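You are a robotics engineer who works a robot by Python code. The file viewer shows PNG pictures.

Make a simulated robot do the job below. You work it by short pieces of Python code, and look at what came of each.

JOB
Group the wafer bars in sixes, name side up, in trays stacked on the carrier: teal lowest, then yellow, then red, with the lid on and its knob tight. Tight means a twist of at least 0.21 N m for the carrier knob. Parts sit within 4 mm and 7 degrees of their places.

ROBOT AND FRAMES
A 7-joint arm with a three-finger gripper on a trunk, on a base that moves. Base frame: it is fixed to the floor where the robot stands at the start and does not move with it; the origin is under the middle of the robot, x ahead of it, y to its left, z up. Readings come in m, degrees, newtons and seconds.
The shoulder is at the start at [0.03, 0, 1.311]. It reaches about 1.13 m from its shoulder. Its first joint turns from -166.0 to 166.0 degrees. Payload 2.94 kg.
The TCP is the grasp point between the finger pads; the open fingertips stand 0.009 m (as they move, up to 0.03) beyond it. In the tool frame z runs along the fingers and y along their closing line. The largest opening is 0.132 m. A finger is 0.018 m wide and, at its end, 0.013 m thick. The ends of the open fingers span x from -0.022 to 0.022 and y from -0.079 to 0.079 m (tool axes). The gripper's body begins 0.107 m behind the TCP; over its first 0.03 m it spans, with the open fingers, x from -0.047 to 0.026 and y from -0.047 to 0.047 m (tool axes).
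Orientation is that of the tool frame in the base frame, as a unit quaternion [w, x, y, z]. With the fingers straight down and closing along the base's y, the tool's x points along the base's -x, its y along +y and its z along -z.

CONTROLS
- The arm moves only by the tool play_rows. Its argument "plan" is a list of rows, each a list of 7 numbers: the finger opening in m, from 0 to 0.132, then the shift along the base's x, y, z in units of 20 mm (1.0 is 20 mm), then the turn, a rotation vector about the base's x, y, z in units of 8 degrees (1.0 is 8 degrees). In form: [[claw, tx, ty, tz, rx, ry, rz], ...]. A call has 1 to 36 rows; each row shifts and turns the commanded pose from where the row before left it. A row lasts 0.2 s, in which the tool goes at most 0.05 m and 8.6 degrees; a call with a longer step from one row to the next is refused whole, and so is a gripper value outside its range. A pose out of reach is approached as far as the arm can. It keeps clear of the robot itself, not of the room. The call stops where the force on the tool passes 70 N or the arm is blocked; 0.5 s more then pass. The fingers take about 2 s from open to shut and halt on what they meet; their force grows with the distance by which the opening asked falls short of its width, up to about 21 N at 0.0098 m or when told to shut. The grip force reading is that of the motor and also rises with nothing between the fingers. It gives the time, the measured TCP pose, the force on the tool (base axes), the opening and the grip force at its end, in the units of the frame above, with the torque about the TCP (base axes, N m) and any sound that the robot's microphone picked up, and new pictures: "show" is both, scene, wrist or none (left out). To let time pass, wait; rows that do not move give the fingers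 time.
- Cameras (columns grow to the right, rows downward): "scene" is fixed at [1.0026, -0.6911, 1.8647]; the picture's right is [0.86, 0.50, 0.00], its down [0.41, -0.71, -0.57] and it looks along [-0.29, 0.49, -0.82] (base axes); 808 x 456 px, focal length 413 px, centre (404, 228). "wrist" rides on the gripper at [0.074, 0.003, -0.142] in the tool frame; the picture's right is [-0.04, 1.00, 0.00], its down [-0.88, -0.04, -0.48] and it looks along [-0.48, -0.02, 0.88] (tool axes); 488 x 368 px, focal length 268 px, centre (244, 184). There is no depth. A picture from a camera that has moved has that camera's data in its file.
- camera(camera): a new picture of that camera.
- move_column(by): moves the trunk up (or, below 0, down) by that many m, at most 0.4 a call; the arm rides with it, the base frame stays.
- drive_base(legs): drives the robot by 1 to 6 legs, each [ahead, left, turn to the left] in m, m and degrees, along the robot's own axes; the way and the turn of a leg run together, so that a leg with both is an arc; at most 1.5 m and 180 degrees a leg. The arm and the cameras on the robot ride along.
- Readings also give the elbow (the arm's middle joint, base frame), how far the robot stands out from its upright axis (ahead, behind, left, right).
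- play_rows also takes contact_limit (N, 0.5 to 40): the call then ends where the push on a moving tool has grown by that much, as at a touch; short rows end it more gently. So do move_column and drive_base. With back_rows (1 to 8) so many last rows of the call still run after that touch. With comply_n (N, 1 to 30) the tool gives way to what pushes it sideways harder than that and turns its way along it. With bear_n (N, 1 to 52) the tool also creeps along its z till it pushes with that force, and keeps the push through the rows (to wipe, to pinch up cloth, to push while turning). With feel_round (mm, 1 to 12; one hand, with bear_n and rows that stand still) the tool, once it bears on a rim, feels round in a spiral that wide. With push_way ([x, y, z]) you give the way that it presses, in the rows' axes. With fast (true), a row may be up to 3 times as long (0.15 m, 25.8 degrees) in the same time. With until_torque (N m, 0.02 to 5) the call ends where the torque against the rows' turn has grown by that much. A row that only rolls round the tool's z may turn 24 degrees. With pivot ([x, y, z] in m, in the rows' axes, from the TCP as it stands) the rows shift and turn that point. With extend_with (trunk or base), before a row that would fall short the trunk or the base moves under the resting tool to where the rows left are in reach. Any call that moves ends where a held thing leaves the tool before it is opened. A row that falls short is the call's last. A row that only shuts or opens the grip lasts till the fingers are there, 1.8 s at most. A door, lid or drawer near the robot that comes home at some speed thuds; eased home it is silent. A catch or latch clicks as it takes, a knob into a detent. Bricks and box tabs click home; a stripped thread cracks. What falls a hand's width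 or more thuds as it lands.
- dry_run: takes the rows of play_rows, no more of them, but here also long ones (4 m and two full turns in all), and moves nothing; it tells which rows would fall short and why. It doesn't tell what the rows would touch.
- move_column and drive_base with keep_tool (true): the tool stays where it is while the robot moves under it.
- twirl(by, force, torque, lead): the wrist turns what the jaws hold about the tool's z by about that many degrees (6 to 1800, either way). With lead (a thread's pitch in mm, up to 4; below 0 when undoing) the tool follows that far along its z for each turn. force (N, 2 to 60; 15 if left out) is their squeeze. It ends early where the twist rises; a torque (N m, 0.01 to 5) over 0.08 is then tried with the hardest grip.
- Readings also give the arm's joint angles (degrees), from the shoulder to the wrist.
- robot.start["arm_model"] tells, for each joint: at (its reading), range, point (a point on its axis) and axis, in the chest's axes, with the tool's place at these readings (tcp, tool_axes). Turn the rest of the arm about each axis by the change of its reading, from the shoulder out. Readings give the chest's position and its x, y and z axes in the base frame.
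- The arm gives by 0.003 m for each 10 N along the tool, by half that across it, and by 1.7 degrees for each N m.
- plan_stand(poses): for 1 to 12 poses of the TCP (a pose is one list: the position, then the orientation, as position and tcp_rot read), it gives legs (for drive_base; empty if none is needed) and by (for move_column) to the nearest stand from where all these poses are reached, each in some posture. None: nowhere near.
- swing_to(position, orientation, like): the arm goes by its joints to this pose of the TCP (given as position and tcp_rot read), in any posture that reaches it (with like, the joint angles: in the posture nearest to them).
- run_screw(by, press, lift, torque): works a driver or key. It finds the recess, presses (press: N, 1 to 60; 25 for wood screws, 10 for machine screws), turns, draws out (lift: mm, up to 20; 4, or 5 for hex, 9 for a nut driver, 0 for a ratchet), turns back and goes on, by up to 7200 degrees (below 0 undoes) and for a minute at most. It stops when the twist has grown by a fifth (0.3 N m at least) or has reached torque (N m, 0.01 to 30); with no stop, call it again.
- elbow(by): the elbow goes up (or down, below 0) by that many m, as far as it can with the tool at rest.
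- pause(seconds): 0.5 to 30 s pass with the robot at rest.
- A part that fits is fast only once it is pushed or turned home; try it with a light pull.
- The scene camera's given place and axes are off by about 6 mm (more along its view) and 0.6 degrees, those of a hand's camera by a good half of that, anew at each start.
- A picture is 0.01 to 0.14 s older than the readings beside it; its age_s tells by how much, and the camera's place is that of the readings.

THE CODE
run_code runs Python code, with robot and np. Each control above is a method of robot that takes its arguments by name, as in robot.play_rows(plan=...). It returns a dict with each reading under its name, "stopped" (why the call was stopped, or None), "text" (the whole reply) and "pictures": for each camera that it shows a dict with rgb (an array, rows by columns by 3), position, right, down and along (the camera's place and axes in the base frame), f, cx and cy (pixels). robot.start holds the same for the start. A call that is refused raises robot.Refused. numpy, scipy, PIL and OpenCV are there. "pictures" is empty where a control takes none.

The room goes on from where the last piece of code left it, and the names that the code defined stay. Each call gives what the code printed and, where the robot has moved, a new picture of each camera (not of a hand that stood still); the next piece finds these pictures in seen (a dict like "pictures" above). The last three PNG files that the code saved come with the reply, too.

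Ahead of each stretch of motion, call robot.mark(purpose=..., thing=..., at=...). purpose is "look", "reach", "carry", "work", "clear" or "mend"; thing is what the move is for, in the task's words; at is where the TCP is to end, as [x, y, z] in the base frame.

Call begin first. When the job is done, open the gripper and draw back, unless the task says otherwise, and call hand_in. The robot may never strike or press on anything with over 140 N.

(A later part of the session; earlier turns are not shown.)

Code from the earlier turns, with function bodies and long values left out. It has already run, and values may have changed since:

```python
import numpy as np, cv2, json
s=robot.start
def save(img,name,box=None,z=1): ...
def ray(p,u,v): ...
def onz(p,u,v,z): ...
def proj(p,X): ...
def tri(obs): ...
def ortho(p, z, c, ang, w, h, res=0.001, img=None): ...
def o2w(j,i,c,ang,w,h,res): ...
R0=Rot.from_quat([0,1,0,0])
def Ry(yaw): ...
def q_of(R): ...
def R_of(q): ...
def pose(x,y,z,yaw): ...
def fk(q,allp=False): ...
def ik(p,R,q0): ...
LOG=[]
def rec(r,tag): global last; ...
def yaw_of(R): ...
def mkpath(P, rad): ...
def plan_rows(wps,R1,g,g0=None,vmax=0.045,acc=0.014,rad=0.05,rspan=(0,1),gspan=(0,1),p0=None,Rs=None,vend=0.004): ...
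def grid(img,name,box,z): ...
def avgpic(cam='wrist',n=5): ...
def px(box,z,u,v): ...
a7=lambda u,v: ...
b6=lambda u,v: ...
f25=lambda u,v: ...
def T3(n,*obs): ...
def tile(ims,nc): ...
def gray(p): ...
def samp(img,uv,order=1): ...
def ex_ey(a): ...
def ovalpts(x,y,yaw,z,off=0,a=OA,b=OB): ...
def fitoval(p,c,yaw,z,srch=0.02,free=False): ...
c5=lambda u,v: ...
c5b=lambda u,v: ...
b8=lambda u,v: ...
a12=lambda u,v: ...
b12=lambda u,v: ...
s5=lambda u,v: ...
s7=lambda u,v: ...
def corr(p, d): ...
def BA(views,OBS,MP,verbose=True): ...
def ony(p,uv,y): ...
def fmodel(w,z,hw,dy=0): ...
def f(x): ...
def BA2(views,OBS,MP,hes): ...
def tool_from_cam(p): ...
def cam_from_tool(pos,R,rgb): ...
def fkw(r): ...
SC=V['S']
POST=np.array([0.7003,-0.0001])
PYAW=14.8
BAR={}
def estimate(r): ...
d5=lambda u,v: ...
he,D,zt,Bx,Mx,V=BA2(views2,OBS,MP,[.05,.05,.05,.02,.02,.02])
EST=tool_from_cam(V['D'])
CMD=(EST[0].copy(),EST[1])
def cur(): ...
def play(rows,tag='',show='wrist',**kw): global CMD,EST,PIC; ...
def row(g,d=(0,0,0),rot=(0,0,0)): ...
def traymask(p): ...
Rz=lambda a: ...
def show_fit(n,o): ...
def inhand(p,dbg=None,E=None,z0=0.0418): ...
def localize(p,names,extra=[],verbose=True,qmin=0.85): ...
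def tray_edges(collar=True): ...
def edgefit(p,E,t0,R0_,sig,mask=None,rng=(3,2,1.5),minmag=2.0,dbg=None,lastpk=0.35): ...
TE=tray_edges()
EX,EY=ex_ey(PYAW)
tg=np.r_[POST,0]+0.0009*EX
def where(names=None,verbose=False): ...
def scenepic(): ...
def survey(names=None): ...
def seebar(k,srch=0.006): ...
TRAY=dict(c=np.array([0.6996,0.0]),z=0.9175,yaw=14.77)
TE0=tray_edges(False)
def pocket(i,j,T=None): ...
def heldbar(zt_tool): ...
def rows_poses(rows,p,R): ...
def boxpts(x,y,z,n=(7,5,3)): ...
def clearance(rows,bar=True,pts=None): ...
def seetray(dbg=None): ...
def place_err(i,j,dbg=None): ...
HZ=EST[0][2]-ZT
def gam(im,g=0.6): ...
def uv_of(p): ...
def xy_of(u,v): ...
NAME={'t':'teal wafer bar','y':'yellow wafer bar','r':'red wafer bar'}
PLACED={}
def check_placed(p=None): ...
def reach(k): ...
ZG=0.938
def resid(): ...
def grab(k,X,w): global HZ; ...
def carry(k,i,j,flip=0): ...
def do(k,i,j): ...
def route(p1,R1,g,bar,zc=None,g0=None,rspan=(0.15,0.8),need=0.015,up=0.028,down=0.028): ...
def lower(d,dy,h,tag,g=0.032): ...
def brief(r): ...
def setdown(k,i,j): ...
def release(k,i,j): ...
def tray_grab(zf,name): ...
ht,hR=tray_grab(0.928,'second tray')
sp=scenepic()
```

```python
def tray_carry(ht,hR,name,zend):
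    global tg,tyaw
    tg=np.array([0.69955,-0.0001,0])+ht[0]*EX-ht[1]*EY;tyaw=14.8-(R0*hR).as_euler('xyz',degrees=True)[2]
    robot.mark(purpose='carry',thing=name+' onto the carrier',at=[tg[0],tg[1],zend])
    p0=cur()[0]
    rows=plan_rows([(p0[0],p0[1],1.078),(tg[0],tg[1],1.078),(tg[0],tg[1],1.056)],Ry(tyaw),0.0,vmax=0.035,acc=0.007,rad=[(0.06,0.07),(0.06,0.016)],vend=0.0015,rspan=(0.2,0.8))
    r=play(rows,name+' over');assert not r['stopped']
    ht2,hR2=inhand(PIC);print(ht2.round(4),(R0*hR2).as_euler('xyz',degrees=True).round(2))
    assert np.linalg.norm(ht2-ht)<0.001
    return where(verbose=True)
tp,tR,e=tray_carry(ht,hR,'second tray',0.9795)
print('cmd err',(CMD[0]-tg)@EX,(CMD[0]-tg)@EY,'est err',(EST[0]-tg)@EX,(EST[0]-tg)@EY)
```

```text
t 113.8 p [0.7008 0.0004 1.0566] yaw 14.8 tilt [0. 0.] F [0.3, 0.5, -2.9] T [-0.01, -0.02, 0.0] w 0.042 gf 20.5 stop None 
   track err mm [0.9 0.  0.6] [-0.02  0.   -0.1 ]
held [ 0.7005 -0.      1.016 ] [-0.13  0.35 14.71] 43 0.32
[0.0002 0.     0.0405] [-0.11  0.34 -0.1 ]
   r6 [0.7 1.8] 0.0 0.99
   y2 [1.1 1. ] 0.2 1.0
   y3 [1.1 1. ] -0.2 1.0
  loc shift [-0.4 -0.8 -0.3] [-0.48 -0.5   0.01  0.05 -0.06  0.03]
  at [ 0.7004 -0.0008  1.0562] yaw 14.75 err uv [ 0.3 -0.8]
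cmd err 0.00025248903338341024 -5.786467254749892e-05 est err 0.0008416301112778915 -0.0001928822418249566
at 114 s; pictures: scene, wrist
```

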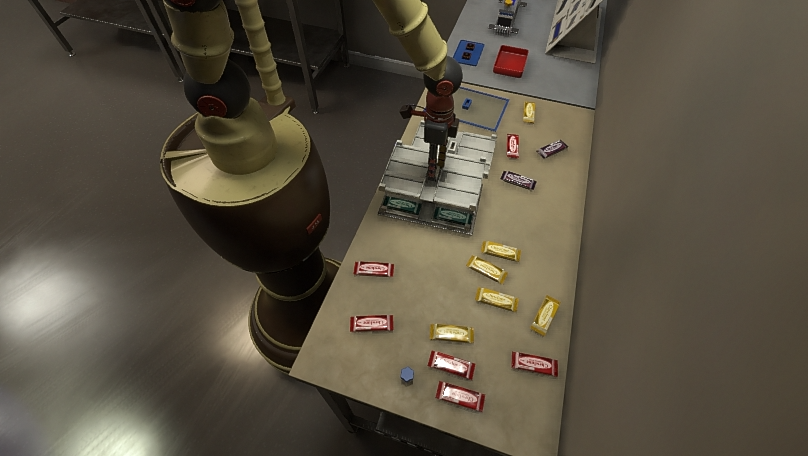

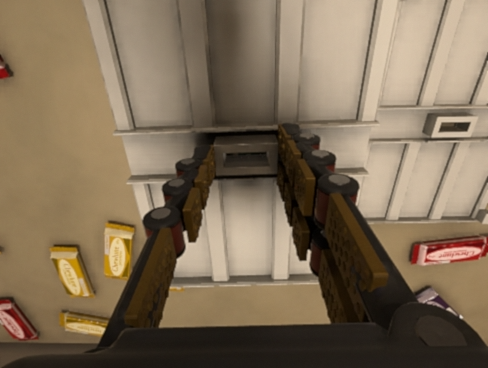

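```python
def slide_down(d,zend,name,g=0.0):
    dz=cur()[0][2]-(zend-0.003)
    rows=[row(g,np.array(d)+[0,0,-0.003])]+[row(g,(0,0,-0.003))]*8
    rest=dz-0.027-0.008;n=int(np.ceil(rest/0.005))
    rows+=[row(g,(0,0,-rest/n))]*n+[row(g,(0,0,-0.002))]*4
    return play(rows,name+' down',contact_limit=4)
r=slide_down(-0.0004*EX+0.0003*EY,0.9793,'second tray');where()
save(PIC['rgb'],'a.png',None,2)
```

```text
t 118.7 p [ 0.6992 -0.0007  0.9802] yaw 14.8 tilt [0.1 0. ] F [0.9, 1.3, -3.0] T [0.11, -0.18, 0.08] w 0.042 gf 20.9 stop stopped in row 22: the force on the tool changed by as much as was ask 
  at [ 0.6992 -0.0004  0.9801] yaw 14.84 err uv [-0.7 -0.2]
at 119 s; pictures: scene, wrist, a.png
```

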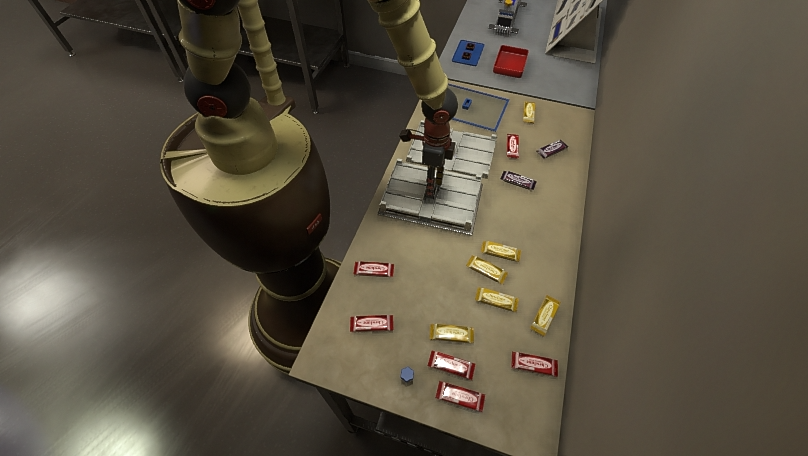

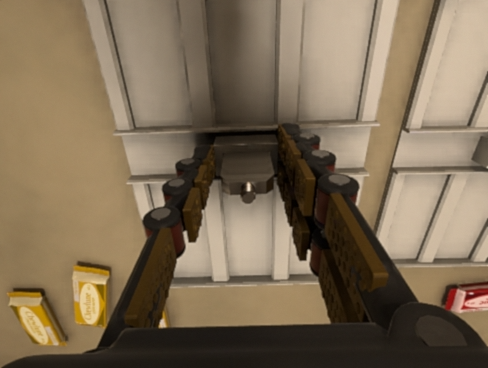

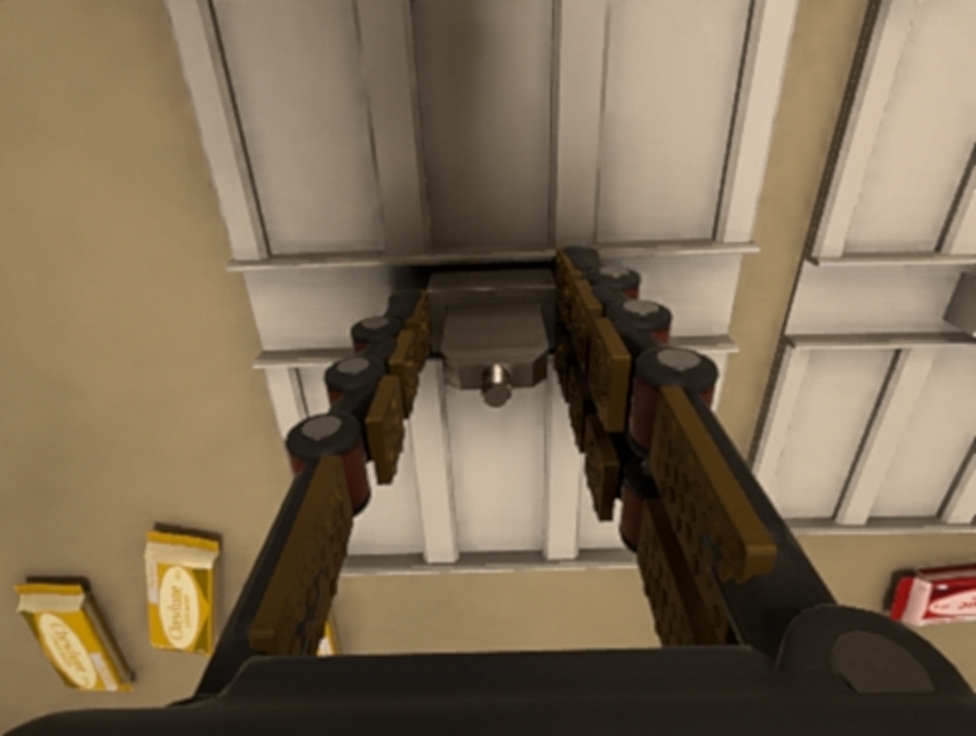

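```python
def tray_release(zf,name):
    global PLACED
    robot.mark(purpose='clear',thing=name,at=[0.70,0.0,1.055])
    r=play([row(0.054),row(0.054)],name+' open')
    o_=edgefit(PIC,TE0,np.r_[POST,zf],Rz(PYAW),[3,3,3,1,1,2],traymask(PIC));show_fit('tray',o_)
    assert abs(o_[0][2]-zf)<0.002
    TRAY['z']=0.5*(zf+o_[0][2]);TRAY['yaw']=o_[1].as_euler('xyz',degrees=True)[2];PLACED={}
def reach_from_post(k):
    c,a=BAR[k];p0=cur()[0]
    robot.mark(purpose='reach',thing=NAME[k[0]],at=[c[0],c[1],ZG])
    rows=plan_rows([(p0[0],p0[1],1.075),(c[0],c[1],1.04),(c[0],c[1],0.956)],Ry(a),0.054,rad=[(0.035,0.06),(0.09,0.07)],rspan=(0.35,0.85),acc=0.009,vend=0.0015)
    r=play(rows,k+' pre');return seebar(k)
tray_release(0.9388,'second tray');STACKTOP=0.925
survey()
X,w,q=reach_from_post('y4');assert q>0.8
grab('y4',X,w);carry('y4',-1,1);setdown('y4',-1,1)
```

```text
t 119.9 p [ 0.6987 -0.0007  0.9804] yaw 14.8 tilt [0. 0.] F [-0.5, -0.5, -0.3] T [-0.01, -0.02, 0.01] w 0.0535 gf 0.1 stop None {'mean force': [0.48, 0.29, -0.07]}
   track err mm [-0.5  0.   0.2] [-0.04  0.09 -0.  ]
tray [ 0.6991 -0.0004  0.9396] [-0.14  0.2  14.75] 44 0.23
p1 [-0.1 -0.4] 0.6 0.85 | r1 [-0.7 -0.1] 0.0 0.97 | r2 [0.4 0.1] 0.4 0.93 | r3 [-0.3 -0.8] 2.4 0.96 | r4 [-0.3 -0.2] -0.8 0.92 | r5 [-0.1 -0.2] 0.1 0.99 | r6 [-0.2  0.2] 0.6 1.0 | y1 [ 0.2 -0.3] -0.0 0.99 | y2 [-0.4 -0.1] 0.3 0.99 | y3 [-0.3 -0.2] -0.2 0.99 | y4 [-1.1 -1.1] 0.5 0.88 | y5 [0.3 0.4] -0.1 1.0 | y6 [ 0.2 -0.6] 0.0 0.99 | 
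t 123.9 p [ 0.9307 -0.3349  0.9549] yaw 23.3 tilt [-0.1  0.1] F [0.4, -0.3, -0.4] T [0.01, -0.02, 0.01] w 0.0535 gf 0.1 stop None 
   track err mm [-0.8 -1.2 -1.2] [0.11 0.19 0.11]
  bar y4 [ 0.9315 -0.3333  0.9143] 24.3 q 0.97 in tool [-1.2  0.9 40.5] dyaw 0.9
t 125.4 p [ 0.9315 -0.332   0.9382] yaw 24.2 tilt [-0.1 -0. ] F [0.8, -0.2, 0.4] T [-0.03, -0.02, -0.03] w 0.0535 gf 0.0 stop None 
   track err mm [-0.   0.9 -0.5] [0.   0.09 0.05]
  bar y4 [ 0.9313 -0.3328  0.9143] 24.1 q 0.97 in tool [ 0.5 -0.5 23.4] dyaw -0.2
t 126.8 p [ 0.9318 -0.3321  0.9386] yaw 24.2 tilt [-0.1 -0. ] F [-0.3, -0.1, -0.5] T [0.01, 0.0, -0.01] w 0.0368 gf 9.7 stop None {'mean force': [0.0, 0.13, 0.04]}
   track err mm [0.3 0.6 0. ] [-0.01  0.09  0.04]
  held bar off [-0.6  0.8] yaw -0.1 q 0.96 scale % [ 0.4 -1. ]
  route 19 rows zc 1.034 via [-0.073 -0.09 ] {'post': 15, 'collar': 19, 'c-11': 4, 'tray': 10}
t 130.9 p [0.6176 0.0342 0.9975] yaw 14.7 tilt [-0.4  0.2] F [0.4, 0.0, -0.4] T [0.03, -0.01, -0.01] w 0.0368 gf 10.5 stop None 
   track err mm [ 2.1 -0.7  1. ] [ 0.21  0.33 -0.11]
  tray [ 0.6992 -0.001   0.9408] [-0.09  0.28 14.55] 50 0.23
  held bar off [-0.6  0.8] yaw -0.2 q 0.99 scale % [-0.2 -0.8]
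  to pocket u,v mm -2.8 0.1 yaw -0.1 tcp over floor 56.4
t 132.2 p [0.6158 0.0354 0.9777] yaw 14.8 tilt [-0.2  0.1] F [-0.6, -0.5, -0.1] T [0.02, 0.02, -0.01] w 0.0368 gf 11.1 stop None 
   track err mm [ 1.3  1.1 -0.1] [0.07 0.12 0.07]
  tray [ 0.6996 -0.0002  0.9401] [-0.02 -0.03 14.7 ] 44 0.14
  held bar off [-0.6  0.8] yaw -0.2 q 0.97 scale % [-0.2 -0.7]
  to pocket u,v mm -0.7 -0.4 yaw 0.0 tcp over floor 37.6
t 133.2 p [0.615  0.0332 0.9774] yaw 14.8 tilt [-0.4  0.1] F [-0.1, 1.6, -0.9] T [0.01, 0.0, 0.01] w 0.0433 gf 0.0 stop None {'mean force': [-0.28, -0.28, -0.32]}
   track err mm [ 0.  -1.1 -0.4] [0.04 0.15 0.05]
  tray [ 0.6989 -0.0012  0.9393] [-0.01 -0.01 14.71] 47 0.2
   pocket -1 1 du dv -0.3 -0.3 dyaw -0.0 q 0.93
at 133 s; pictures: scene, wrist, a.png
```

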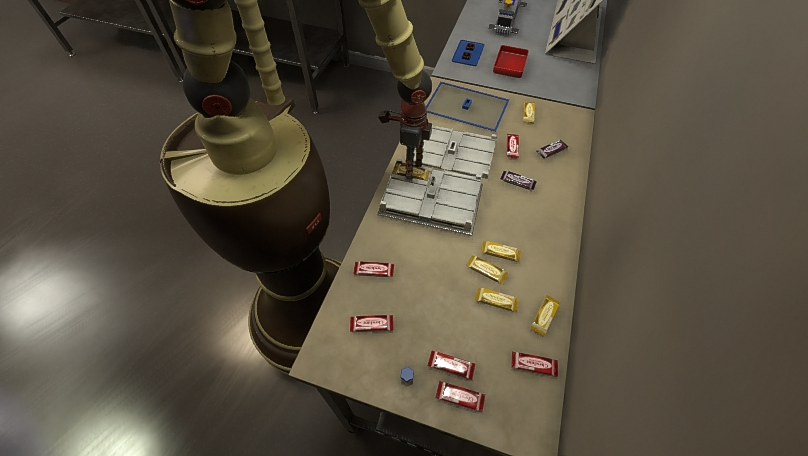

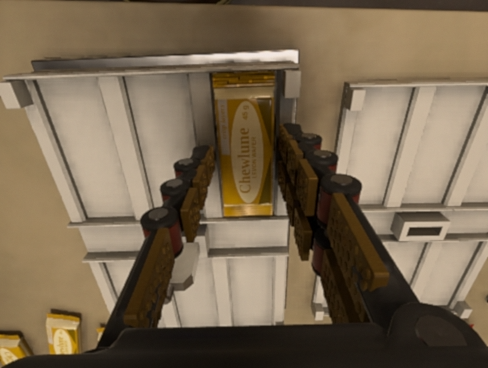

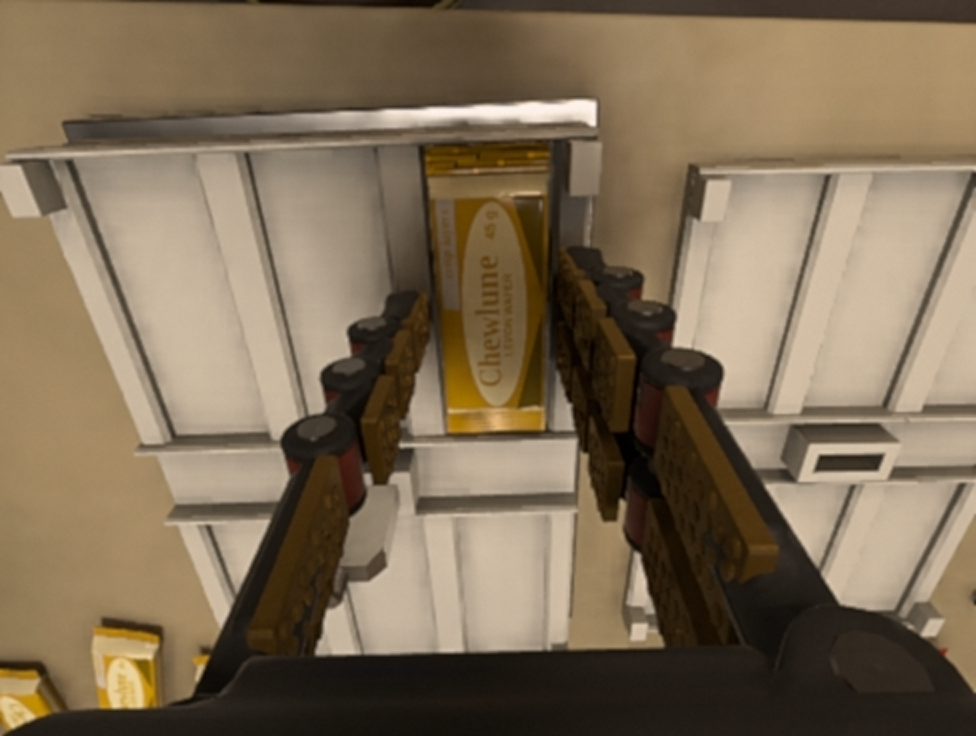

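```python
TRAY['z']=0.9396;TRAY['c']=np.array([0.6997,0.0])
do('y1',-1,0)
do('y2',-1,-1)
```

```text
route 17 rows zc 1.065 via None {'post': 25, 'c-11': 15, 'tray': 0}
t 137.0 p [ 0.9467 -0.0652  0.9553] yaw 12.6 tilt [ 0.2 -0.1] F [0.1, -0.2, -1.2] T [0.01, -0.01, -0.02] w 0.0517 gf 0.1 stop None 
   track err mm [ 1.2 -0.5 -0.6] [-0.09 -0.19  0.08]
  bar y1 [ 0.9449 -0.063   0.9143] 13.2 q 0.92 in tool [ 1.7  2.8 41.1] dyaw 0.6
t 138.4 p [ 0.9457 -0.0629  0.9379] yaw 13.1 tilt [ 0.1 -0.1] F [0.3, -0.2, -1.2] T [-0.03, -0.04, -0.03] w 0.0517 gf 0.1 stop None 
   track err mm [ 0.8 -0.1 -0.1] [-0.14 -0.12 -0.05]
  bar y1 [ 0.9455 -0.063   0.9143] 13.2 q 0.97 in tool [ 0.   0.1 23.7] dyaw 0.1
t 139.5 p [ 0.9455 -0.0639  0.9377] yaw 13.1 tilt [ 0.  -0.2] F [0.2, -0.4, -0.2] T [0.03, 0.02, 0.02] w 0.037 gf 10.9 stop None {'mean force': [0.11, 0.2, -0.14]}
   track err mm [ 0.7 -0.6 -0.6] [-0.17  0.   -0.08]
  held bar off [-0.3 -0.7] yaw -0.2 q 0.96 scale % [-0.5 -2. ]
  route 16 rows zc 1.035 via [-0.074 -0.09 ] {'post': 16, 'collar': 10, 'tray': 3}
t 143.1 p [ 0.6282 -0.0157  0.9901] yaw 14.9 tilt [ 0.1 -0.1] F [0.2, 0.0, -0.4] T [-0.02, 0.0, -0.01] w 0.037 gf 9.9 stop None 
   track err mm [-0.9  2.2  0.2] [-0.04 -0.14 -0.05]
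  tray [ 0.6994 -0.0011  0.9395] [-0.04  0.26 14.7 ] 36 0.29
  held bar off [-0.5 -0.7] yaw -0.2 q 0.93 scale % [-0.4 -2.2]
  to pocket u,v mm -0.2 -3.2 yaw 0.1 tcp over floor 50.3
t 144.1 p [ 0.6279 -0.019   0.9768] yaw 14.9 tilt [ 0.1 -0.1] F [-0.1, 0.0, -0.2] T [0.0, -0.01, 0.0] w 0.037 gf 10.1 stop None 
   track err mm [-0.8  0.   0.3] [-0.03 -0.04 -0.08]
  tray [ 0.6989 -0.0015  0.9394] [ 0.01  0.05 14.72] 29 0.19
  held bar off [-0.5 -0.7] yaw -0.2 q 0.93 scale % [-0.3 -2.1]
  to pocket u,v mm 0.2 -0.1 yaw 0.1 tcp over floor 37.5
t 145.1 p [ 0.6278 -0.0195  0.9765] yaw 14.8 tilt [ 0.1 -0.1] F [-0.2, 0.3, -0.6] T [0.04, 0.0, 0.0] w 0.0437 gf 0.1 stop None {'mean force': [-0.08, -0.05, -0.09]}
   track err mm [-0.6 -0.5 -0.1] [-0.04 -0.01 -0.12]
  tray [ 0.6989 -0.0016  0.9395] [ 0.    0.03 14.65] 32 0.14
   pocket -1 0 du dv -0.4 -0.9 dyaw -0.1 q 0.94
  route 16 rows zc 1.035 via [-0.074 -0.06 ] {'post': 20, 'tray': 0}
t 148.8 p [ 0.9352 -0.1319  0.9582] yaw -1.8 tilt [0.  0.1] F [0.4, 0.6, 0.5] T [0.0, -0.03, 0.02] w 0.0517 gf 0.0 stop None 
   track err mm [0.2 0.4 1.8] [ 0.05 -0.03  0.1 ]
  bar y2 [ 0.9349 -0.1317  0.9143] -1.6 q 0.99 in tool [ 0.3  0.7 43.5] dyaw 0.3
t 150.2 p [ 0.9344 -0.1326  0.9372] yaw -1.8 tilt [0.  0.1] F [-0.8, -0.1, 0.3] T [0.03, -0.02, 0.02] w 0.0517 gf 0.0 stop None 
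   track err mm [-0.4 -1.  -0.5] [ 0.07 -0.04 -0.21]
  bar y2 [ 0.9341 -0.1322  0.9143] -1.5 q 0.93 in tool [ 0.5  0.6 22.9] dyaw 0.3
t 151.3 p [ 0.935  -0.1313  0.9372] yaw -1.8 tilt [0.  0.1] F [1.0, 0.6, -0.3] T [-0.02, -0.01, -0.01] w 0.0365 gf 10.5 stop None {'mean force': [-0.03, 0.25, 0.0]}
   track err mm [ 0.3  0.7 -0.3] [ 0.04  0.06 -0.07]
  held bar off [-0.5  0.8] yaw -0.2 q 1.00 scale % [ 0.2 -1.4]
  route 15 rows zc 1.035 via None {'post': 20, 'collar': 20, 'c-1-1': 3, 'tray': 10}
t 154.7 p [ 0.642  -0.0745  0.9968] yaw 15.1 tilt [ 0.  -0.1] F [-0.9, -0.5, -0.1] T [0.0, 0.02, -0.01] w 0.0365 gf 10.8 stop None 
   track err mm [-1.3 -1.2  0. ] [-0.13  0.05  0.17]
  tray [ 0.6988 -0.0018  0.9396] [ 0.03  0.49 14.88] 27 0.21
  held bar off [-0.5  0.8] yaw -0.1 q 0.97 scale % [ 0.1 -1.2]
  to pocket u,v mm 0.4 -0.8 yaw -0.1 tcp over floor 57.0
t 156.1 p [ 0.643  -0.0752  0.9778] yaw 15.1 tilt [ 0.1 -0.1] F [-0.4, 1.0, 0.4] T [0.04, 0.03, -0.03] w 0.0365 gf 10.0 stop None 
   track err mm [-0.4 -0.4  0.9] [-0.05 -0.04  0.14]
  tray [ 0.6993 -0.0023  0.94  ] [-0.05  0.02 14.85] 24 0.17
  held bar off [-0.5  0.8] yaw -0.1 q 0.99 scale % [ 0.  -1.1]
  to pocket u,v mm 0.5 -0.4 yaw -0.1 tcp over floor 37.8
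t 157.3 p [ 0.6435 -0.0745  0.9778] yaw 15.1 tilt [ 0.  -0.1] F [-0.7, 0.0, 0.2] T [0.03, 0.03, 0.0] w 0.0435 gf 0.0 stop None {'mean force': [-0.09, 0.03, -0.42]}
   track err mm [0.5 0.7 0.5] [-0.09  0.08  0.13]
  tray [ 0.6994 -0.001   0.9399] [-0.09  0.04 14.79] 25 0.14
   pocket -1 1 du dv -0.2 0.3 dyaw -0.1 q 0.99
   pocket -1 -1 du dv -0.1 -0.0 dyaw 0.1 q 0.97
at 157 s; pictures: scene, wrist, a.png
```

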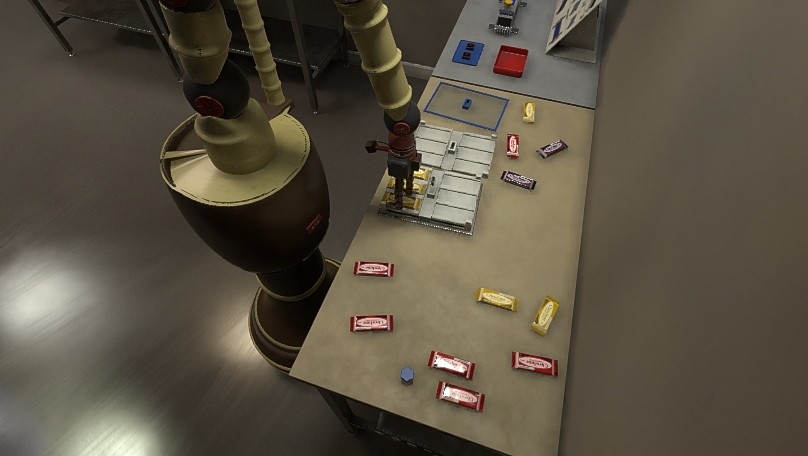

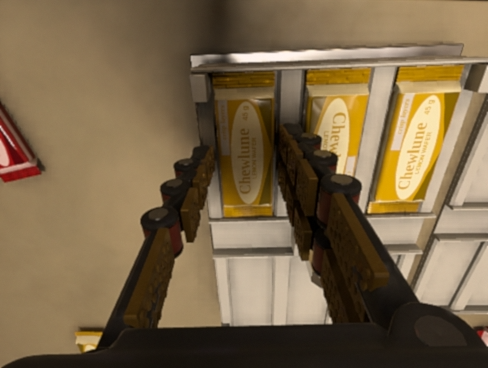

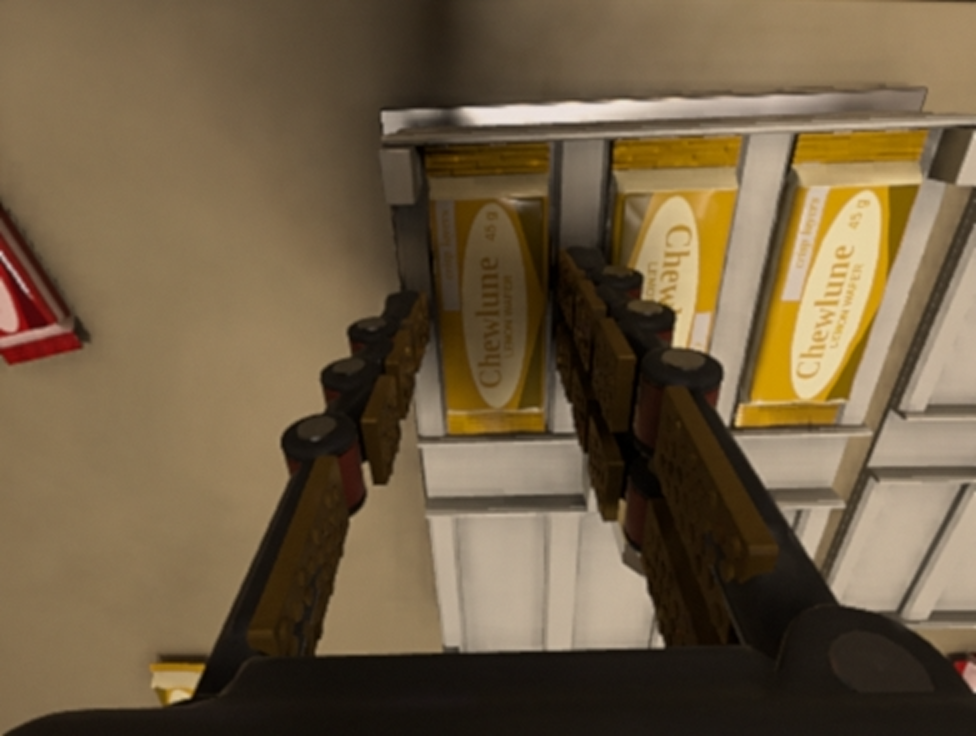

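```python
U=np.array([.978,.208,0])
for uv in [(10,226),(150,189),(250,171)]:
    print('skirting',[round(onz(V['W1'],*uv,z)@U,3) for z in (0,0.05,0.1)])
for uv in [(286,299),(400,284)]: print('table back edge',onz(V['W1'],*uv,0.902)@U)
for uv in [(594,109),(559,450)]: print('table back edge S',onz(SC,*uv,0.902)@U)
for uv in [(290,375.5),(431.5,77)]: print('front',onz(SC,*uv,0.902)@U)
print('y5',np.r_[BAR['y5'][0],0]@U,'r5',np.r_[BAR['r5'][0],0]@U)
sp=scenepic();save(sp['rgb'],'a.png',(330,20,470,230),5)
wp=EST[0]+[0,0,0.268];print(proj(SC,wp),(wp-SC['position'])@SC['along']/SC['f'])
save(gam(V['W1']['rgb']),'b.png',None,2.5)
```

```text
skirting [np.float64(1.132), np.float64(1.109), np.float64(1.085)]
skirting [np.float64(1.097), np.float64(1.074), np.float64(1.052)]
skirting [np.float64(1.125), np.float64(1.102), np.float64(1.079)]
table back edge 1.099361486053509
table back edge 1.1156193004784278
table back edge S 1.1160229388137435
table back edge S 1.112090725995312
front 0.5161445788694042
front 0.5273529146518577
y5 1.047044147087336 r5 1.0383918483081112
[401.55048842 117.2630337 ] 0.0022084323994051576
at 157 s; pictures: a.png, b.png
```

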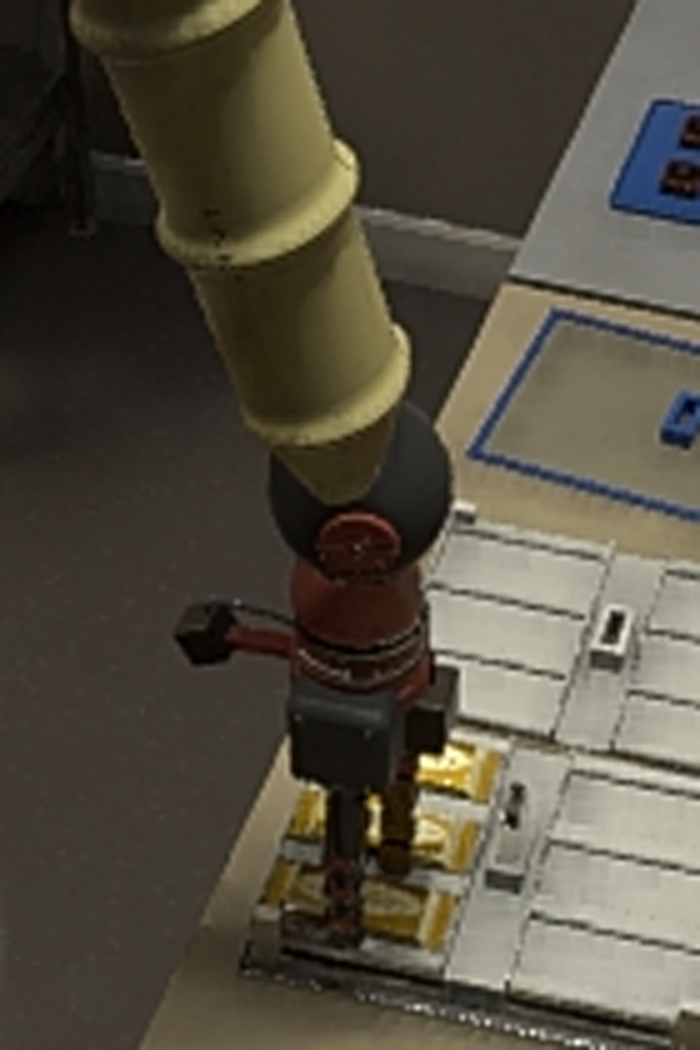

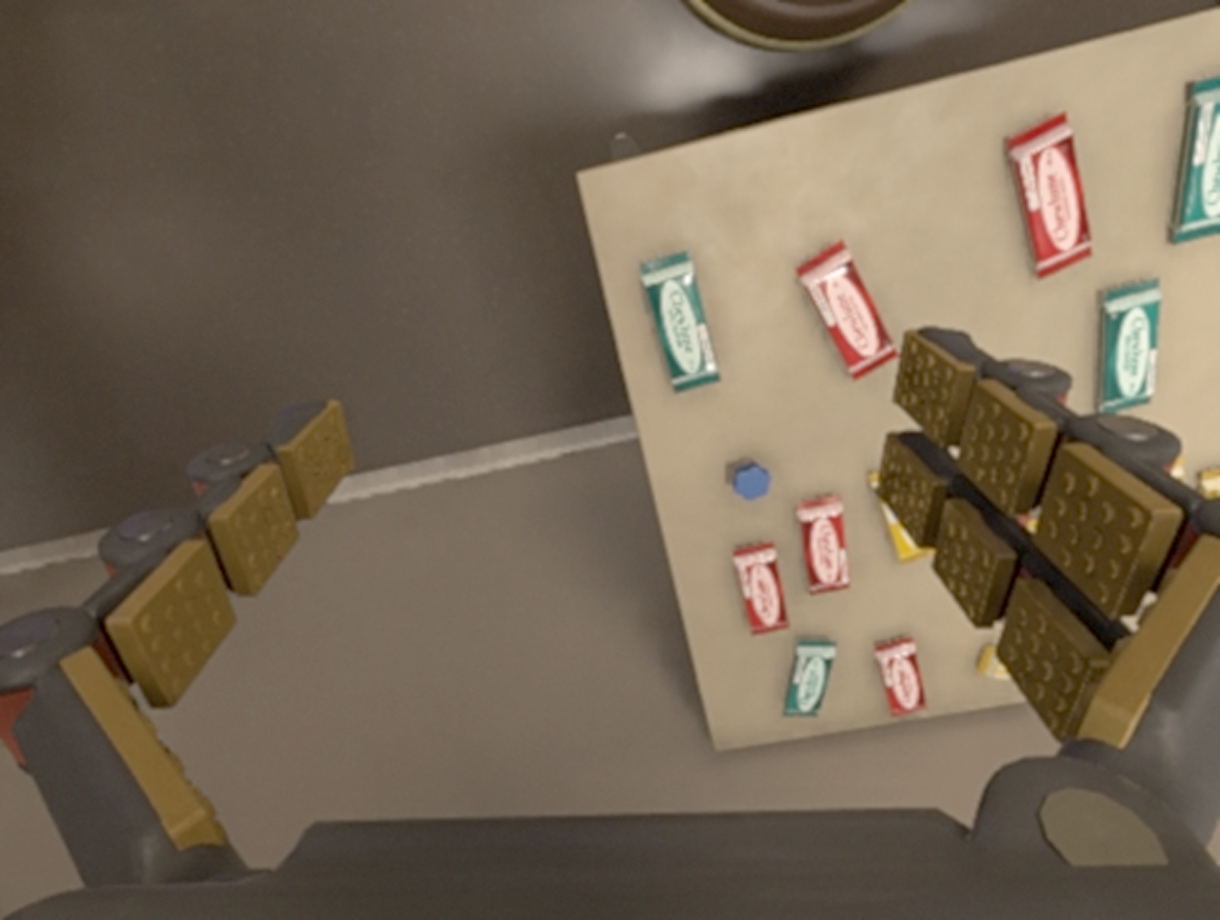

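```python
def carry(k,i,j,flip=0):
    off,w,q=heldbar(HZ);assert q>0.8
    ex,ey=ex_ey(TRAY['yaw']+flip)
    P=pocket(i,j)-off[0]*ex-off[1]*ey
    rows=route(np.r_[P[:2],TRAY['z']+(0.050 if j==0 else 0.057)],Ry(TRAY['yaw']+flip-w),0.032,True,rspan=(0.2,0.85))
    robot.mark(purpose='carry',thing=NAME[k[0]],at=[P[0],P[1],TRAY['z']+0.037])
    BAR.pop(k,None)
    r=play(rows,k+' hover');assert not r['stopped'] and r['grip_width']>0.034
do('y3',1,0)
do('y5',1,-1)
```

```text
route 16 rows zc 1.035 via None {'post': 27, 'c-1-1': 15, 'tray': 0}
t 161.0 p [ 0.992  -0.1993  0.9555] yaw 11.5 tilt [0.2 0.3] F [-0.3, 0.5, 0.3] T [-0.02, 0.03, 0.01] w 0.0518 gf 0.3 stop None 
   track err mm [ 0.9  1.6 -0.4] [ 0.26 -0.2   0.03]
  bar y3 [ 0.9903 -0.1997  0.9143] 11.9 q 0.97 in tool [ 2.   0.2 41.3] dyaw 0.4
t 162.2 p [ 0.9909 -0.199   0.9381] yaw 11.9 tilt [-0.   0.1] F [-0.3, -0.4, -0.2] T [-0.01, -0.01, 0.0] w 0.0518 gf 0.1 stop None 
   track err mm [ 0.7  0.8 -0.4] [0.07 0.01 0.11]
  bar y3 [ 0.9905 -0.1996  0.9143] 11.9 q 0.96 in tool [ 0.4 -0.4 23.4] dyaw -0.0
t 163.4 p [ 0.9913 -0.1994  0.9384] yaw 11.9 tilt [0. 0.] F [-0.5, 1.0, 0.1] T [-0.01, 0.01, 0.04] w 0.0366 gf 9.6 stop None {'mean force': [0.04, 0.07, 0.04]}
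   track err mm [0.9 0.1 0. ] [-0.05  0.03  0.07]
  held bar off [-0.3 -0.7] yaw -0.1 q 0.94 scale % [-0.1 -1.2]
  route 15 rows zc 1.035 via None {'post': 16, 'collar': 10, 'tray': 3}
t 166.8 p [0.7704 0.0198 0.9907] yaw 14.7 tilt [-0.1  0.1] F [0.5, 0.4, -0.5] T [-0.01, 0.02, 0.01] w 0.0366 gf 10.6 stop None 
   track err mm [-0.1 -0.1  0.9] [ 0.11  0.12 -0.15]
  tray [0.7007 0.0006 0.9399] [ 0.01  0.03 14.74] 16 0.26
  held bar off [-0.3 -0.7] yaw -0.2 q 0.92 scale % [ 0.1 -2. ]
  to pocket u,v mm 1.3 0.3 yaw 0.2 tcp over floor 50.6
t 167.8 p [0.7707 0.0194 0.9763] yaw 14.7 tilt [-0.1  0.1] F [-0.2, 0.8, -0.3] T [0.0, 0.02, 0.0] w 0.0366 gf 10.1 stop None 
   track err mm [-0.9 -1.  -0.9] [ 0.05  0.14 -0.32]
  tray [ 0.7003 -0.0003  0.9398] [ 0.01  0.06 14.76] 17 0.23
  held bar off [-0.4 -0.7] yaw -0.2 q 0.90 scale % [ 0.1 -2.1]
  to pocket u,v mm 0.6 0.0 yaw 0.3 tcp over floor 36.2
t 168.8 p [0.7707 0.0192 0.9766] yaw 15.3 tilt [0. 0.] F [-0.5, 0.7, -0.4] T [-0.01, -0.04, 0.03] w 0.0436 gf 0.0 stop None {'mean force': [-0.01, 0.01, -0.42]}
   track err mm [-0.3 -0.4 -0.1] [-0.   -0.01  0.32]
  tray [0.7006 0.0003 0.94  ] [-0.03  0.12 14.79] 17 0.18
   pocket 1 0 du dv -0.4 0.5 dyaw 0.2 q 0.9
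  route 19 rows zc 1.035 via None {'tray': 0}
t 173.5 p [ 1.1095 -0.1786  0.9561] yaw 86.0 tilt [-0.1  0.1] F [-0.1, 0.0, -0.4] T [0.02, 0.01, -0.01] w 0.0515 gf 0.1 stop None 
   track err mm [1.  1.  0.3] [ 0.09  0.07 -0.11]
  bar y5 [ 1.1097 -0.1767  0.9143] 86.1 q 0.96 in tool [-1.7  0.2 42. ] dyaw 0.1
t 174.8 p [ 1.1078 -0.1785  0.9373] yaw 86.0 tilt [-0.1  0.1] F [0.5, 0.3, 1.1] T [-0.01, -0.03, 0.02] w 0.0515 gf 0.0 stop None 
   track err mm [-1.3 -1.2 -0.9] [ 0.08  0.06 -0.13]
  bar y5 [ 1.109  -0.1776  0.9143] 86.3 q 0.94 in tool [-0.5 -0.7 22.8] dyaw 0.2
t 176.2 p [ 1.1078 -0.1784  0.9374] yaw 86.0 tilt [-0.1  0.1] F [-0.6, 0.4, -0.1] T [0.03, -0.03, 0.0] w 0.0368 gf 10.3 stop None {'mean force': [-0.19, 0.2, -0.25]}
   track err mm [-0.9 -0.7 -0.5] [ 0.02  0.07 -0.09]
  held bar off [0.5 0.7] yaw -0.2 q 0.89 scale % [-0.2 -1.7]
  route 18 rows zc 1.035 via None {'post': 27, 'collar': 20, 'c1-1': 4, 'tray': 10}
t 180.1 p [ 0.783  -0.0346  0.9964] yaw 15.1 tilt [-0.1 -0.1] F [-0.5, 0.8, -0.9] T [0.0, 0.01, 0.01] w 0.0368 gf 10.6 stop None 
   track err mm [-1.5  1.7 -0.5] [-0.17  0.1   0.09]
  tray [0.7004 0.0003 0.9389] [ 0.13  0.24 14.83] 20 0.23
  held bar off [0.5 0.7] yaw -0.2 q 0.94 scale % [-0.6 -1.3]
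  to pocket u,v mm 2.0 -1.7 yaw -0.0 tcp over floor 57.2
t 181.5 p [ 0.7851 -0.0357  0.9772] yaw 15.1 tilt [-0.1 -0.1] F [-0.8, 0.2, -0.2] T [0.0, -0.02, 0.02] w 0.0368 gf 10.3 stop None 
   track err mm [-0.6 -0.   0.8] [-0.1   0.08  0.11]
  tray [ 0.7002 -0.0004  0.9395] [ 0.14  0.26 14.9 ] 19 0.34
  held bar off [0.5 0.8] yaw -0.1 q 0.94 scale % [-0.6 -1.3]
  to pocket u,v mm 0.1 -0.2 yaw 0.0 tcp over floor 37.5
t 182.7 p [ 0.7851 -0.0357  0.9772] yaw 15.1 tilt [-0.1 -0.2] F [0.1, 0.1, 0.4] T [0.0, 0.01, 0.01] w 0.0434 gf 0.1 stop None {'mean force': [0.27, 0.2, 0.0]}
   track err mm [-0.2  0.4  0.7] [-0.17  0.04  0.12]
  tray [ 0.7009 -0.0002  0.9393] [ 0.16  0.43 14.91] 18 0.26
   pocket 1 -1 du dv -0.4 0.6 dyaw -0.0 q 0.94
at 183 s; pictures: scene, wrist, a.png
```

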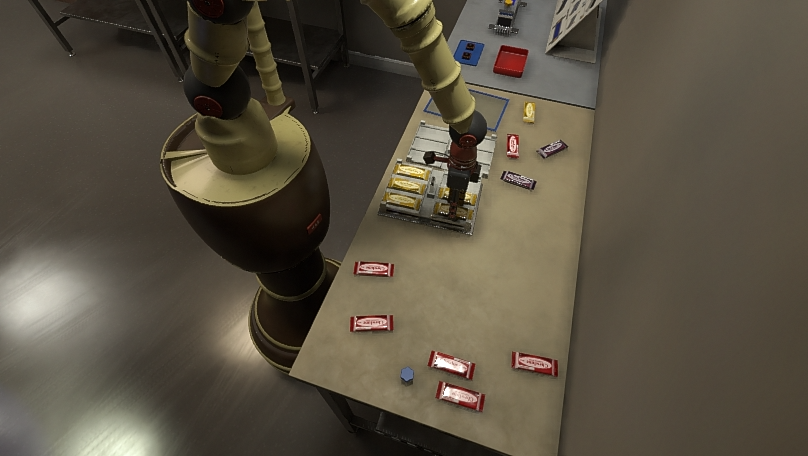

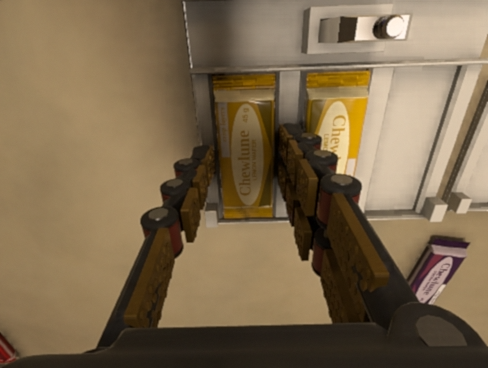

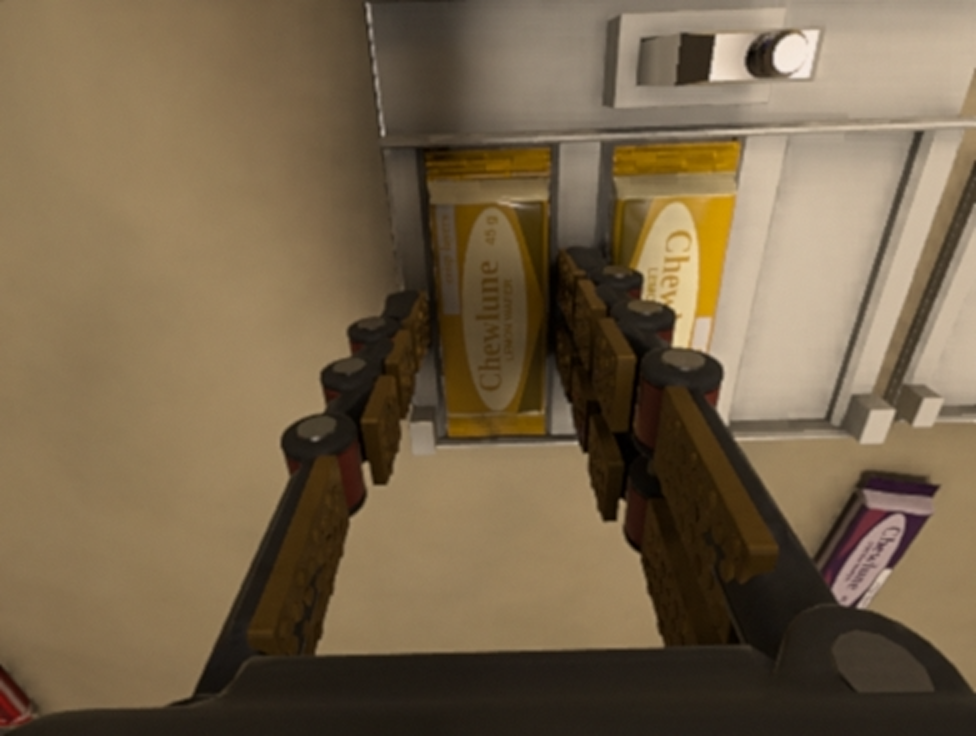

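```python
BAR['y6']=(BAR['y6'][0],BAR['y6'][1]+180);BAR['r6']=(BAR['r6'][0],BAR['r6'][1]+180)
survey(['y6','r6'])
c,a=BAR['y6'];p0=cur()[0]
robot.mark(purpose='reach',thing='yellow wafer bar',at=[c[0],c[1],ZG])
rows=plan_rows([(p0[0],p0[1],1.04),(c[0],c[1]-0.107,1.01)],Ry(a),0.052,g0=0.044,gspan=(0.15,1),rad=[(0.038,0.08)],rspan=(0.35,1),acc=0.009)
print(len(rows),clearance(rows,False),robot.dry_run(plan=rows)['text'])
r=play(rows,'y6 way')
r=rec(robot.drive_base(legs=[[0.001,0.107,0]]),'drive');print(r['text'])
EST=estimate(r);CMD=(EST[0].copy(),EST[1])
PIC=cam_from_tool(*EST,robot.camera(camera='wrist')['pictures']['wrist']['rgb']);LIDV=PIC
X,w,q=seebar('y6',0.01);assert q>0.8
rows=plan_rows([(X[0],X[1],0.975),(X[0],X[1],0.956)],Ry(w),0.052,acc=0.009,vend=0.0015);print(robot.dry_run(plan=rows)['text'])
r=play(rows,'y6 pre');X,w,q=seebar('y6',0.01)
save(LIDV['rgb'],'a.png',None,2)
```

```text
y6 [ 0.2 -0.6] -0.0 0.99 | r6 [-0.2  0.2] 0.6 1.0 | 
20 {'post': 45, 'collar': 40, 'stack': 57, 'c-1-1': 157, 'c-11': 177, 'c1-1': 16, 'c11': 37, 'tray': 0} every row is in reach
t 187.2 p [0.8124 0.4036 1.0091] yaw 108.1 tilt [ 0.1 -0.1] F [0.0, 0.0, -0.7] T [0.0, -0.02, 0.0] w 0.0517 gf 0.1 stop None 
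   track err mm [-0.7  3.2 -0.5] [-0.08 -0.09 -0.01]
time: 189.1
position: [0.8166, 0.5073, 1.0094]
tcp_rot: [0.0, 0.808, -0.589, 0.001]
ft_force: [-0.1, -0.5, -0.1]
torque: [0.03, 0.01, -0.02]
grip_width: 0.0517
grip_force: 0.0
joint angles: [-52.2, 66.4, 10.8, 36.2, -0.1, 66.1, -55.5]
elbow: [0.5681, 0.1872, 1.4107]
trunk travel left (down, up): [-0.378, 0.162]
robot x, y, heading: [0.2733, -0.1535, 0.0]
stands out: [0.605, 0.3, 0.724, 0.27]
chest position: [0.2782, -0.147, 1.3124]
chest axes: [[1.0, 0.0005, -0.0048], [-0.0005, 1.0, -0.0067], [0.0048, 0.0067, 1.0]]
  bar y6 [0.8123 0.5082 0.9143] 107.9 q 1.0 in tool [-2.3  3.9 95.1] dyaw 0.1
every row is in reach
t 191.2 p [0.8124 0.506  0.9564] yaw 107.8 tilt [ 0.1 -0.1] F [-0.8, 0.6, -0.2] T [-0.03, 0.01, 0.02] w 0.0517 gf 0.1 stop None 
   track err mm [-0.1 -2.   0.8] [-0.06 -0.05 -0.12]
  bar y6 [0.8129 0.5081 0.9143] 107.7 q 1.0 in tool [-1.6 -1.2 42.5] dyaw -0.1
at 191 s; pictures: scene, wrist, a.png
```

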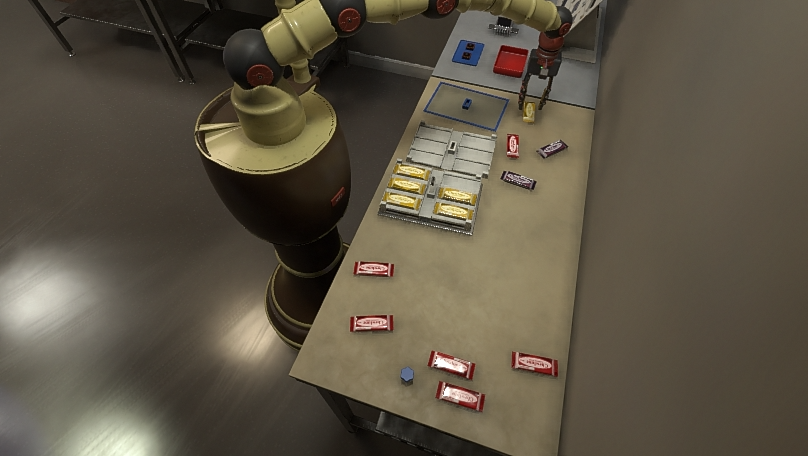

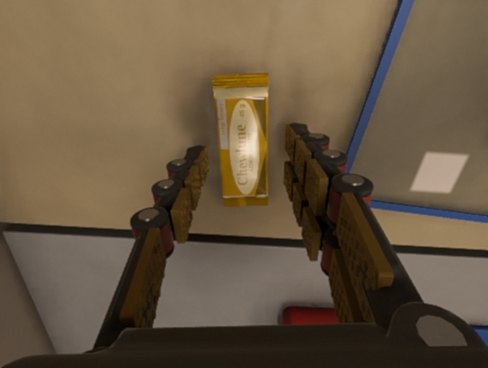

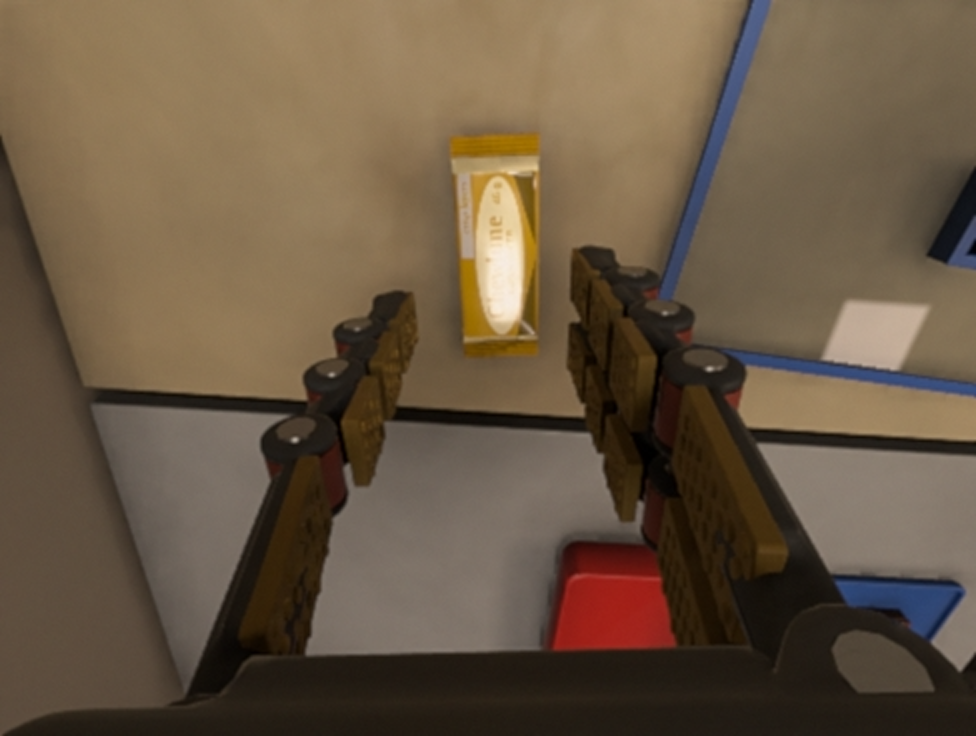

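```python
grab('y6',X,w);carry('y6',1,1);setdown('y6',1,1)
```

```text
t 192.4 p [0.8136 0.5071 0.9383] yaw 107.8 tilt [ 0.  -0.2] F [-0.2, 1.0, 0.2] T [0.0, -0.03, 0.03] w 0.0517 gf 0.0 stop None 
   track err mm [ 0.5 -1.3  0.3] [-0.13 -0.04  0.07]
  bar y6 [0.8124 0.5088 0.9143] 107.8 q 1.0 in tool [-1.9  0.6 23.9] dyaw 0.0
t 193.6 p [0.814  0.5071 0.9384] yaw 107.7 tilt [-0.1 -0.1] F [-0.3, -0.9, -0.6] T [-0.01, -0.02, 0.01] w 0.0369 gf 10.1 stop None {'mean force': [0.05, -0.07, 0.06]}
   track err mm [ 0.9 -1.   0.4] [-0.06  0.11 -0.06]
  held bar off [2.  0.7] yaw -0.1 q 1.00 scale % [ 0.3 -1.5]
  route 22 rows zc 1.035 via None {'post': 25, 'collar': 18, 'c11': 4, 'tray': 10}
t 198.9 p [0.7555 0.0729 0.9979] yaw 15.1 tilt [ 0.  -0.2] F [-0.2, 0.9, -0.5] T [0.0, 0.03, 0.0] w 0.0369 gf 10.6 stop None 
   track err mm [0.7 1.2 0.8] [-0.19 -0.05  0.13]
  tray [0.6997 0.0008 0.9429] [ 0.03  0.78 14.61] 20 0.53
  held bar off [1.9 0.7] yaw -0.1 q 0.96 scale % [-0.2 -1.3]
  to pocket u,v mm -0.4 -0.2 yaw -0.3 tcp over floor 54.5
t 200.2 p [0.7544 0.0718 0.9788] yaw 14.4 tilt [ 0.  -0.2] F [-0.3, -0.2, -1.1] T [0.01, 0.02, 0.0] w 0.0369 gf 10.2 stop None 
   track err mm [-0.2  0.  -0.9] [-0.19 -0.   -0.22]
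  tray [0.6991 0.     0.9431] [ 0.27  1.91 14.73] 15 0.35
  held bar off [1.9 0.7] yaw -0.1 q 0.93 scale % [-0.3 -1.5]
  to pocket u,v mm -0.6 -0.3 yaw 0.4 tcp over floor 35.9
t 201.2 p [0.7555 0.0709 0.9808] yaw 14.5 tilt [-0.1 -0.4] F [0.5, -0.4, -1.5] T [0.04, 0.0, 0.01] w 0.0435 gf 0.0 stop None {'mean force': [-0.06, -0.06, -0.46]}
   track err mm [ 0.7 -0.7  0.9] [-0.21  0.07 -0.09]
  tray [ 0.7007 -0.001   0.9386] [ 0.03  0.08 14.83] 12 0.18
   pocket 1 -1 du dv -0.2 -0.3 dyaw -0.1 q 1.0
   pocket 1 1 du dv -0.1 1.2 dyaw -0.9 q 0.96
at 201 s; pictures: scene, wrist, a.png
```

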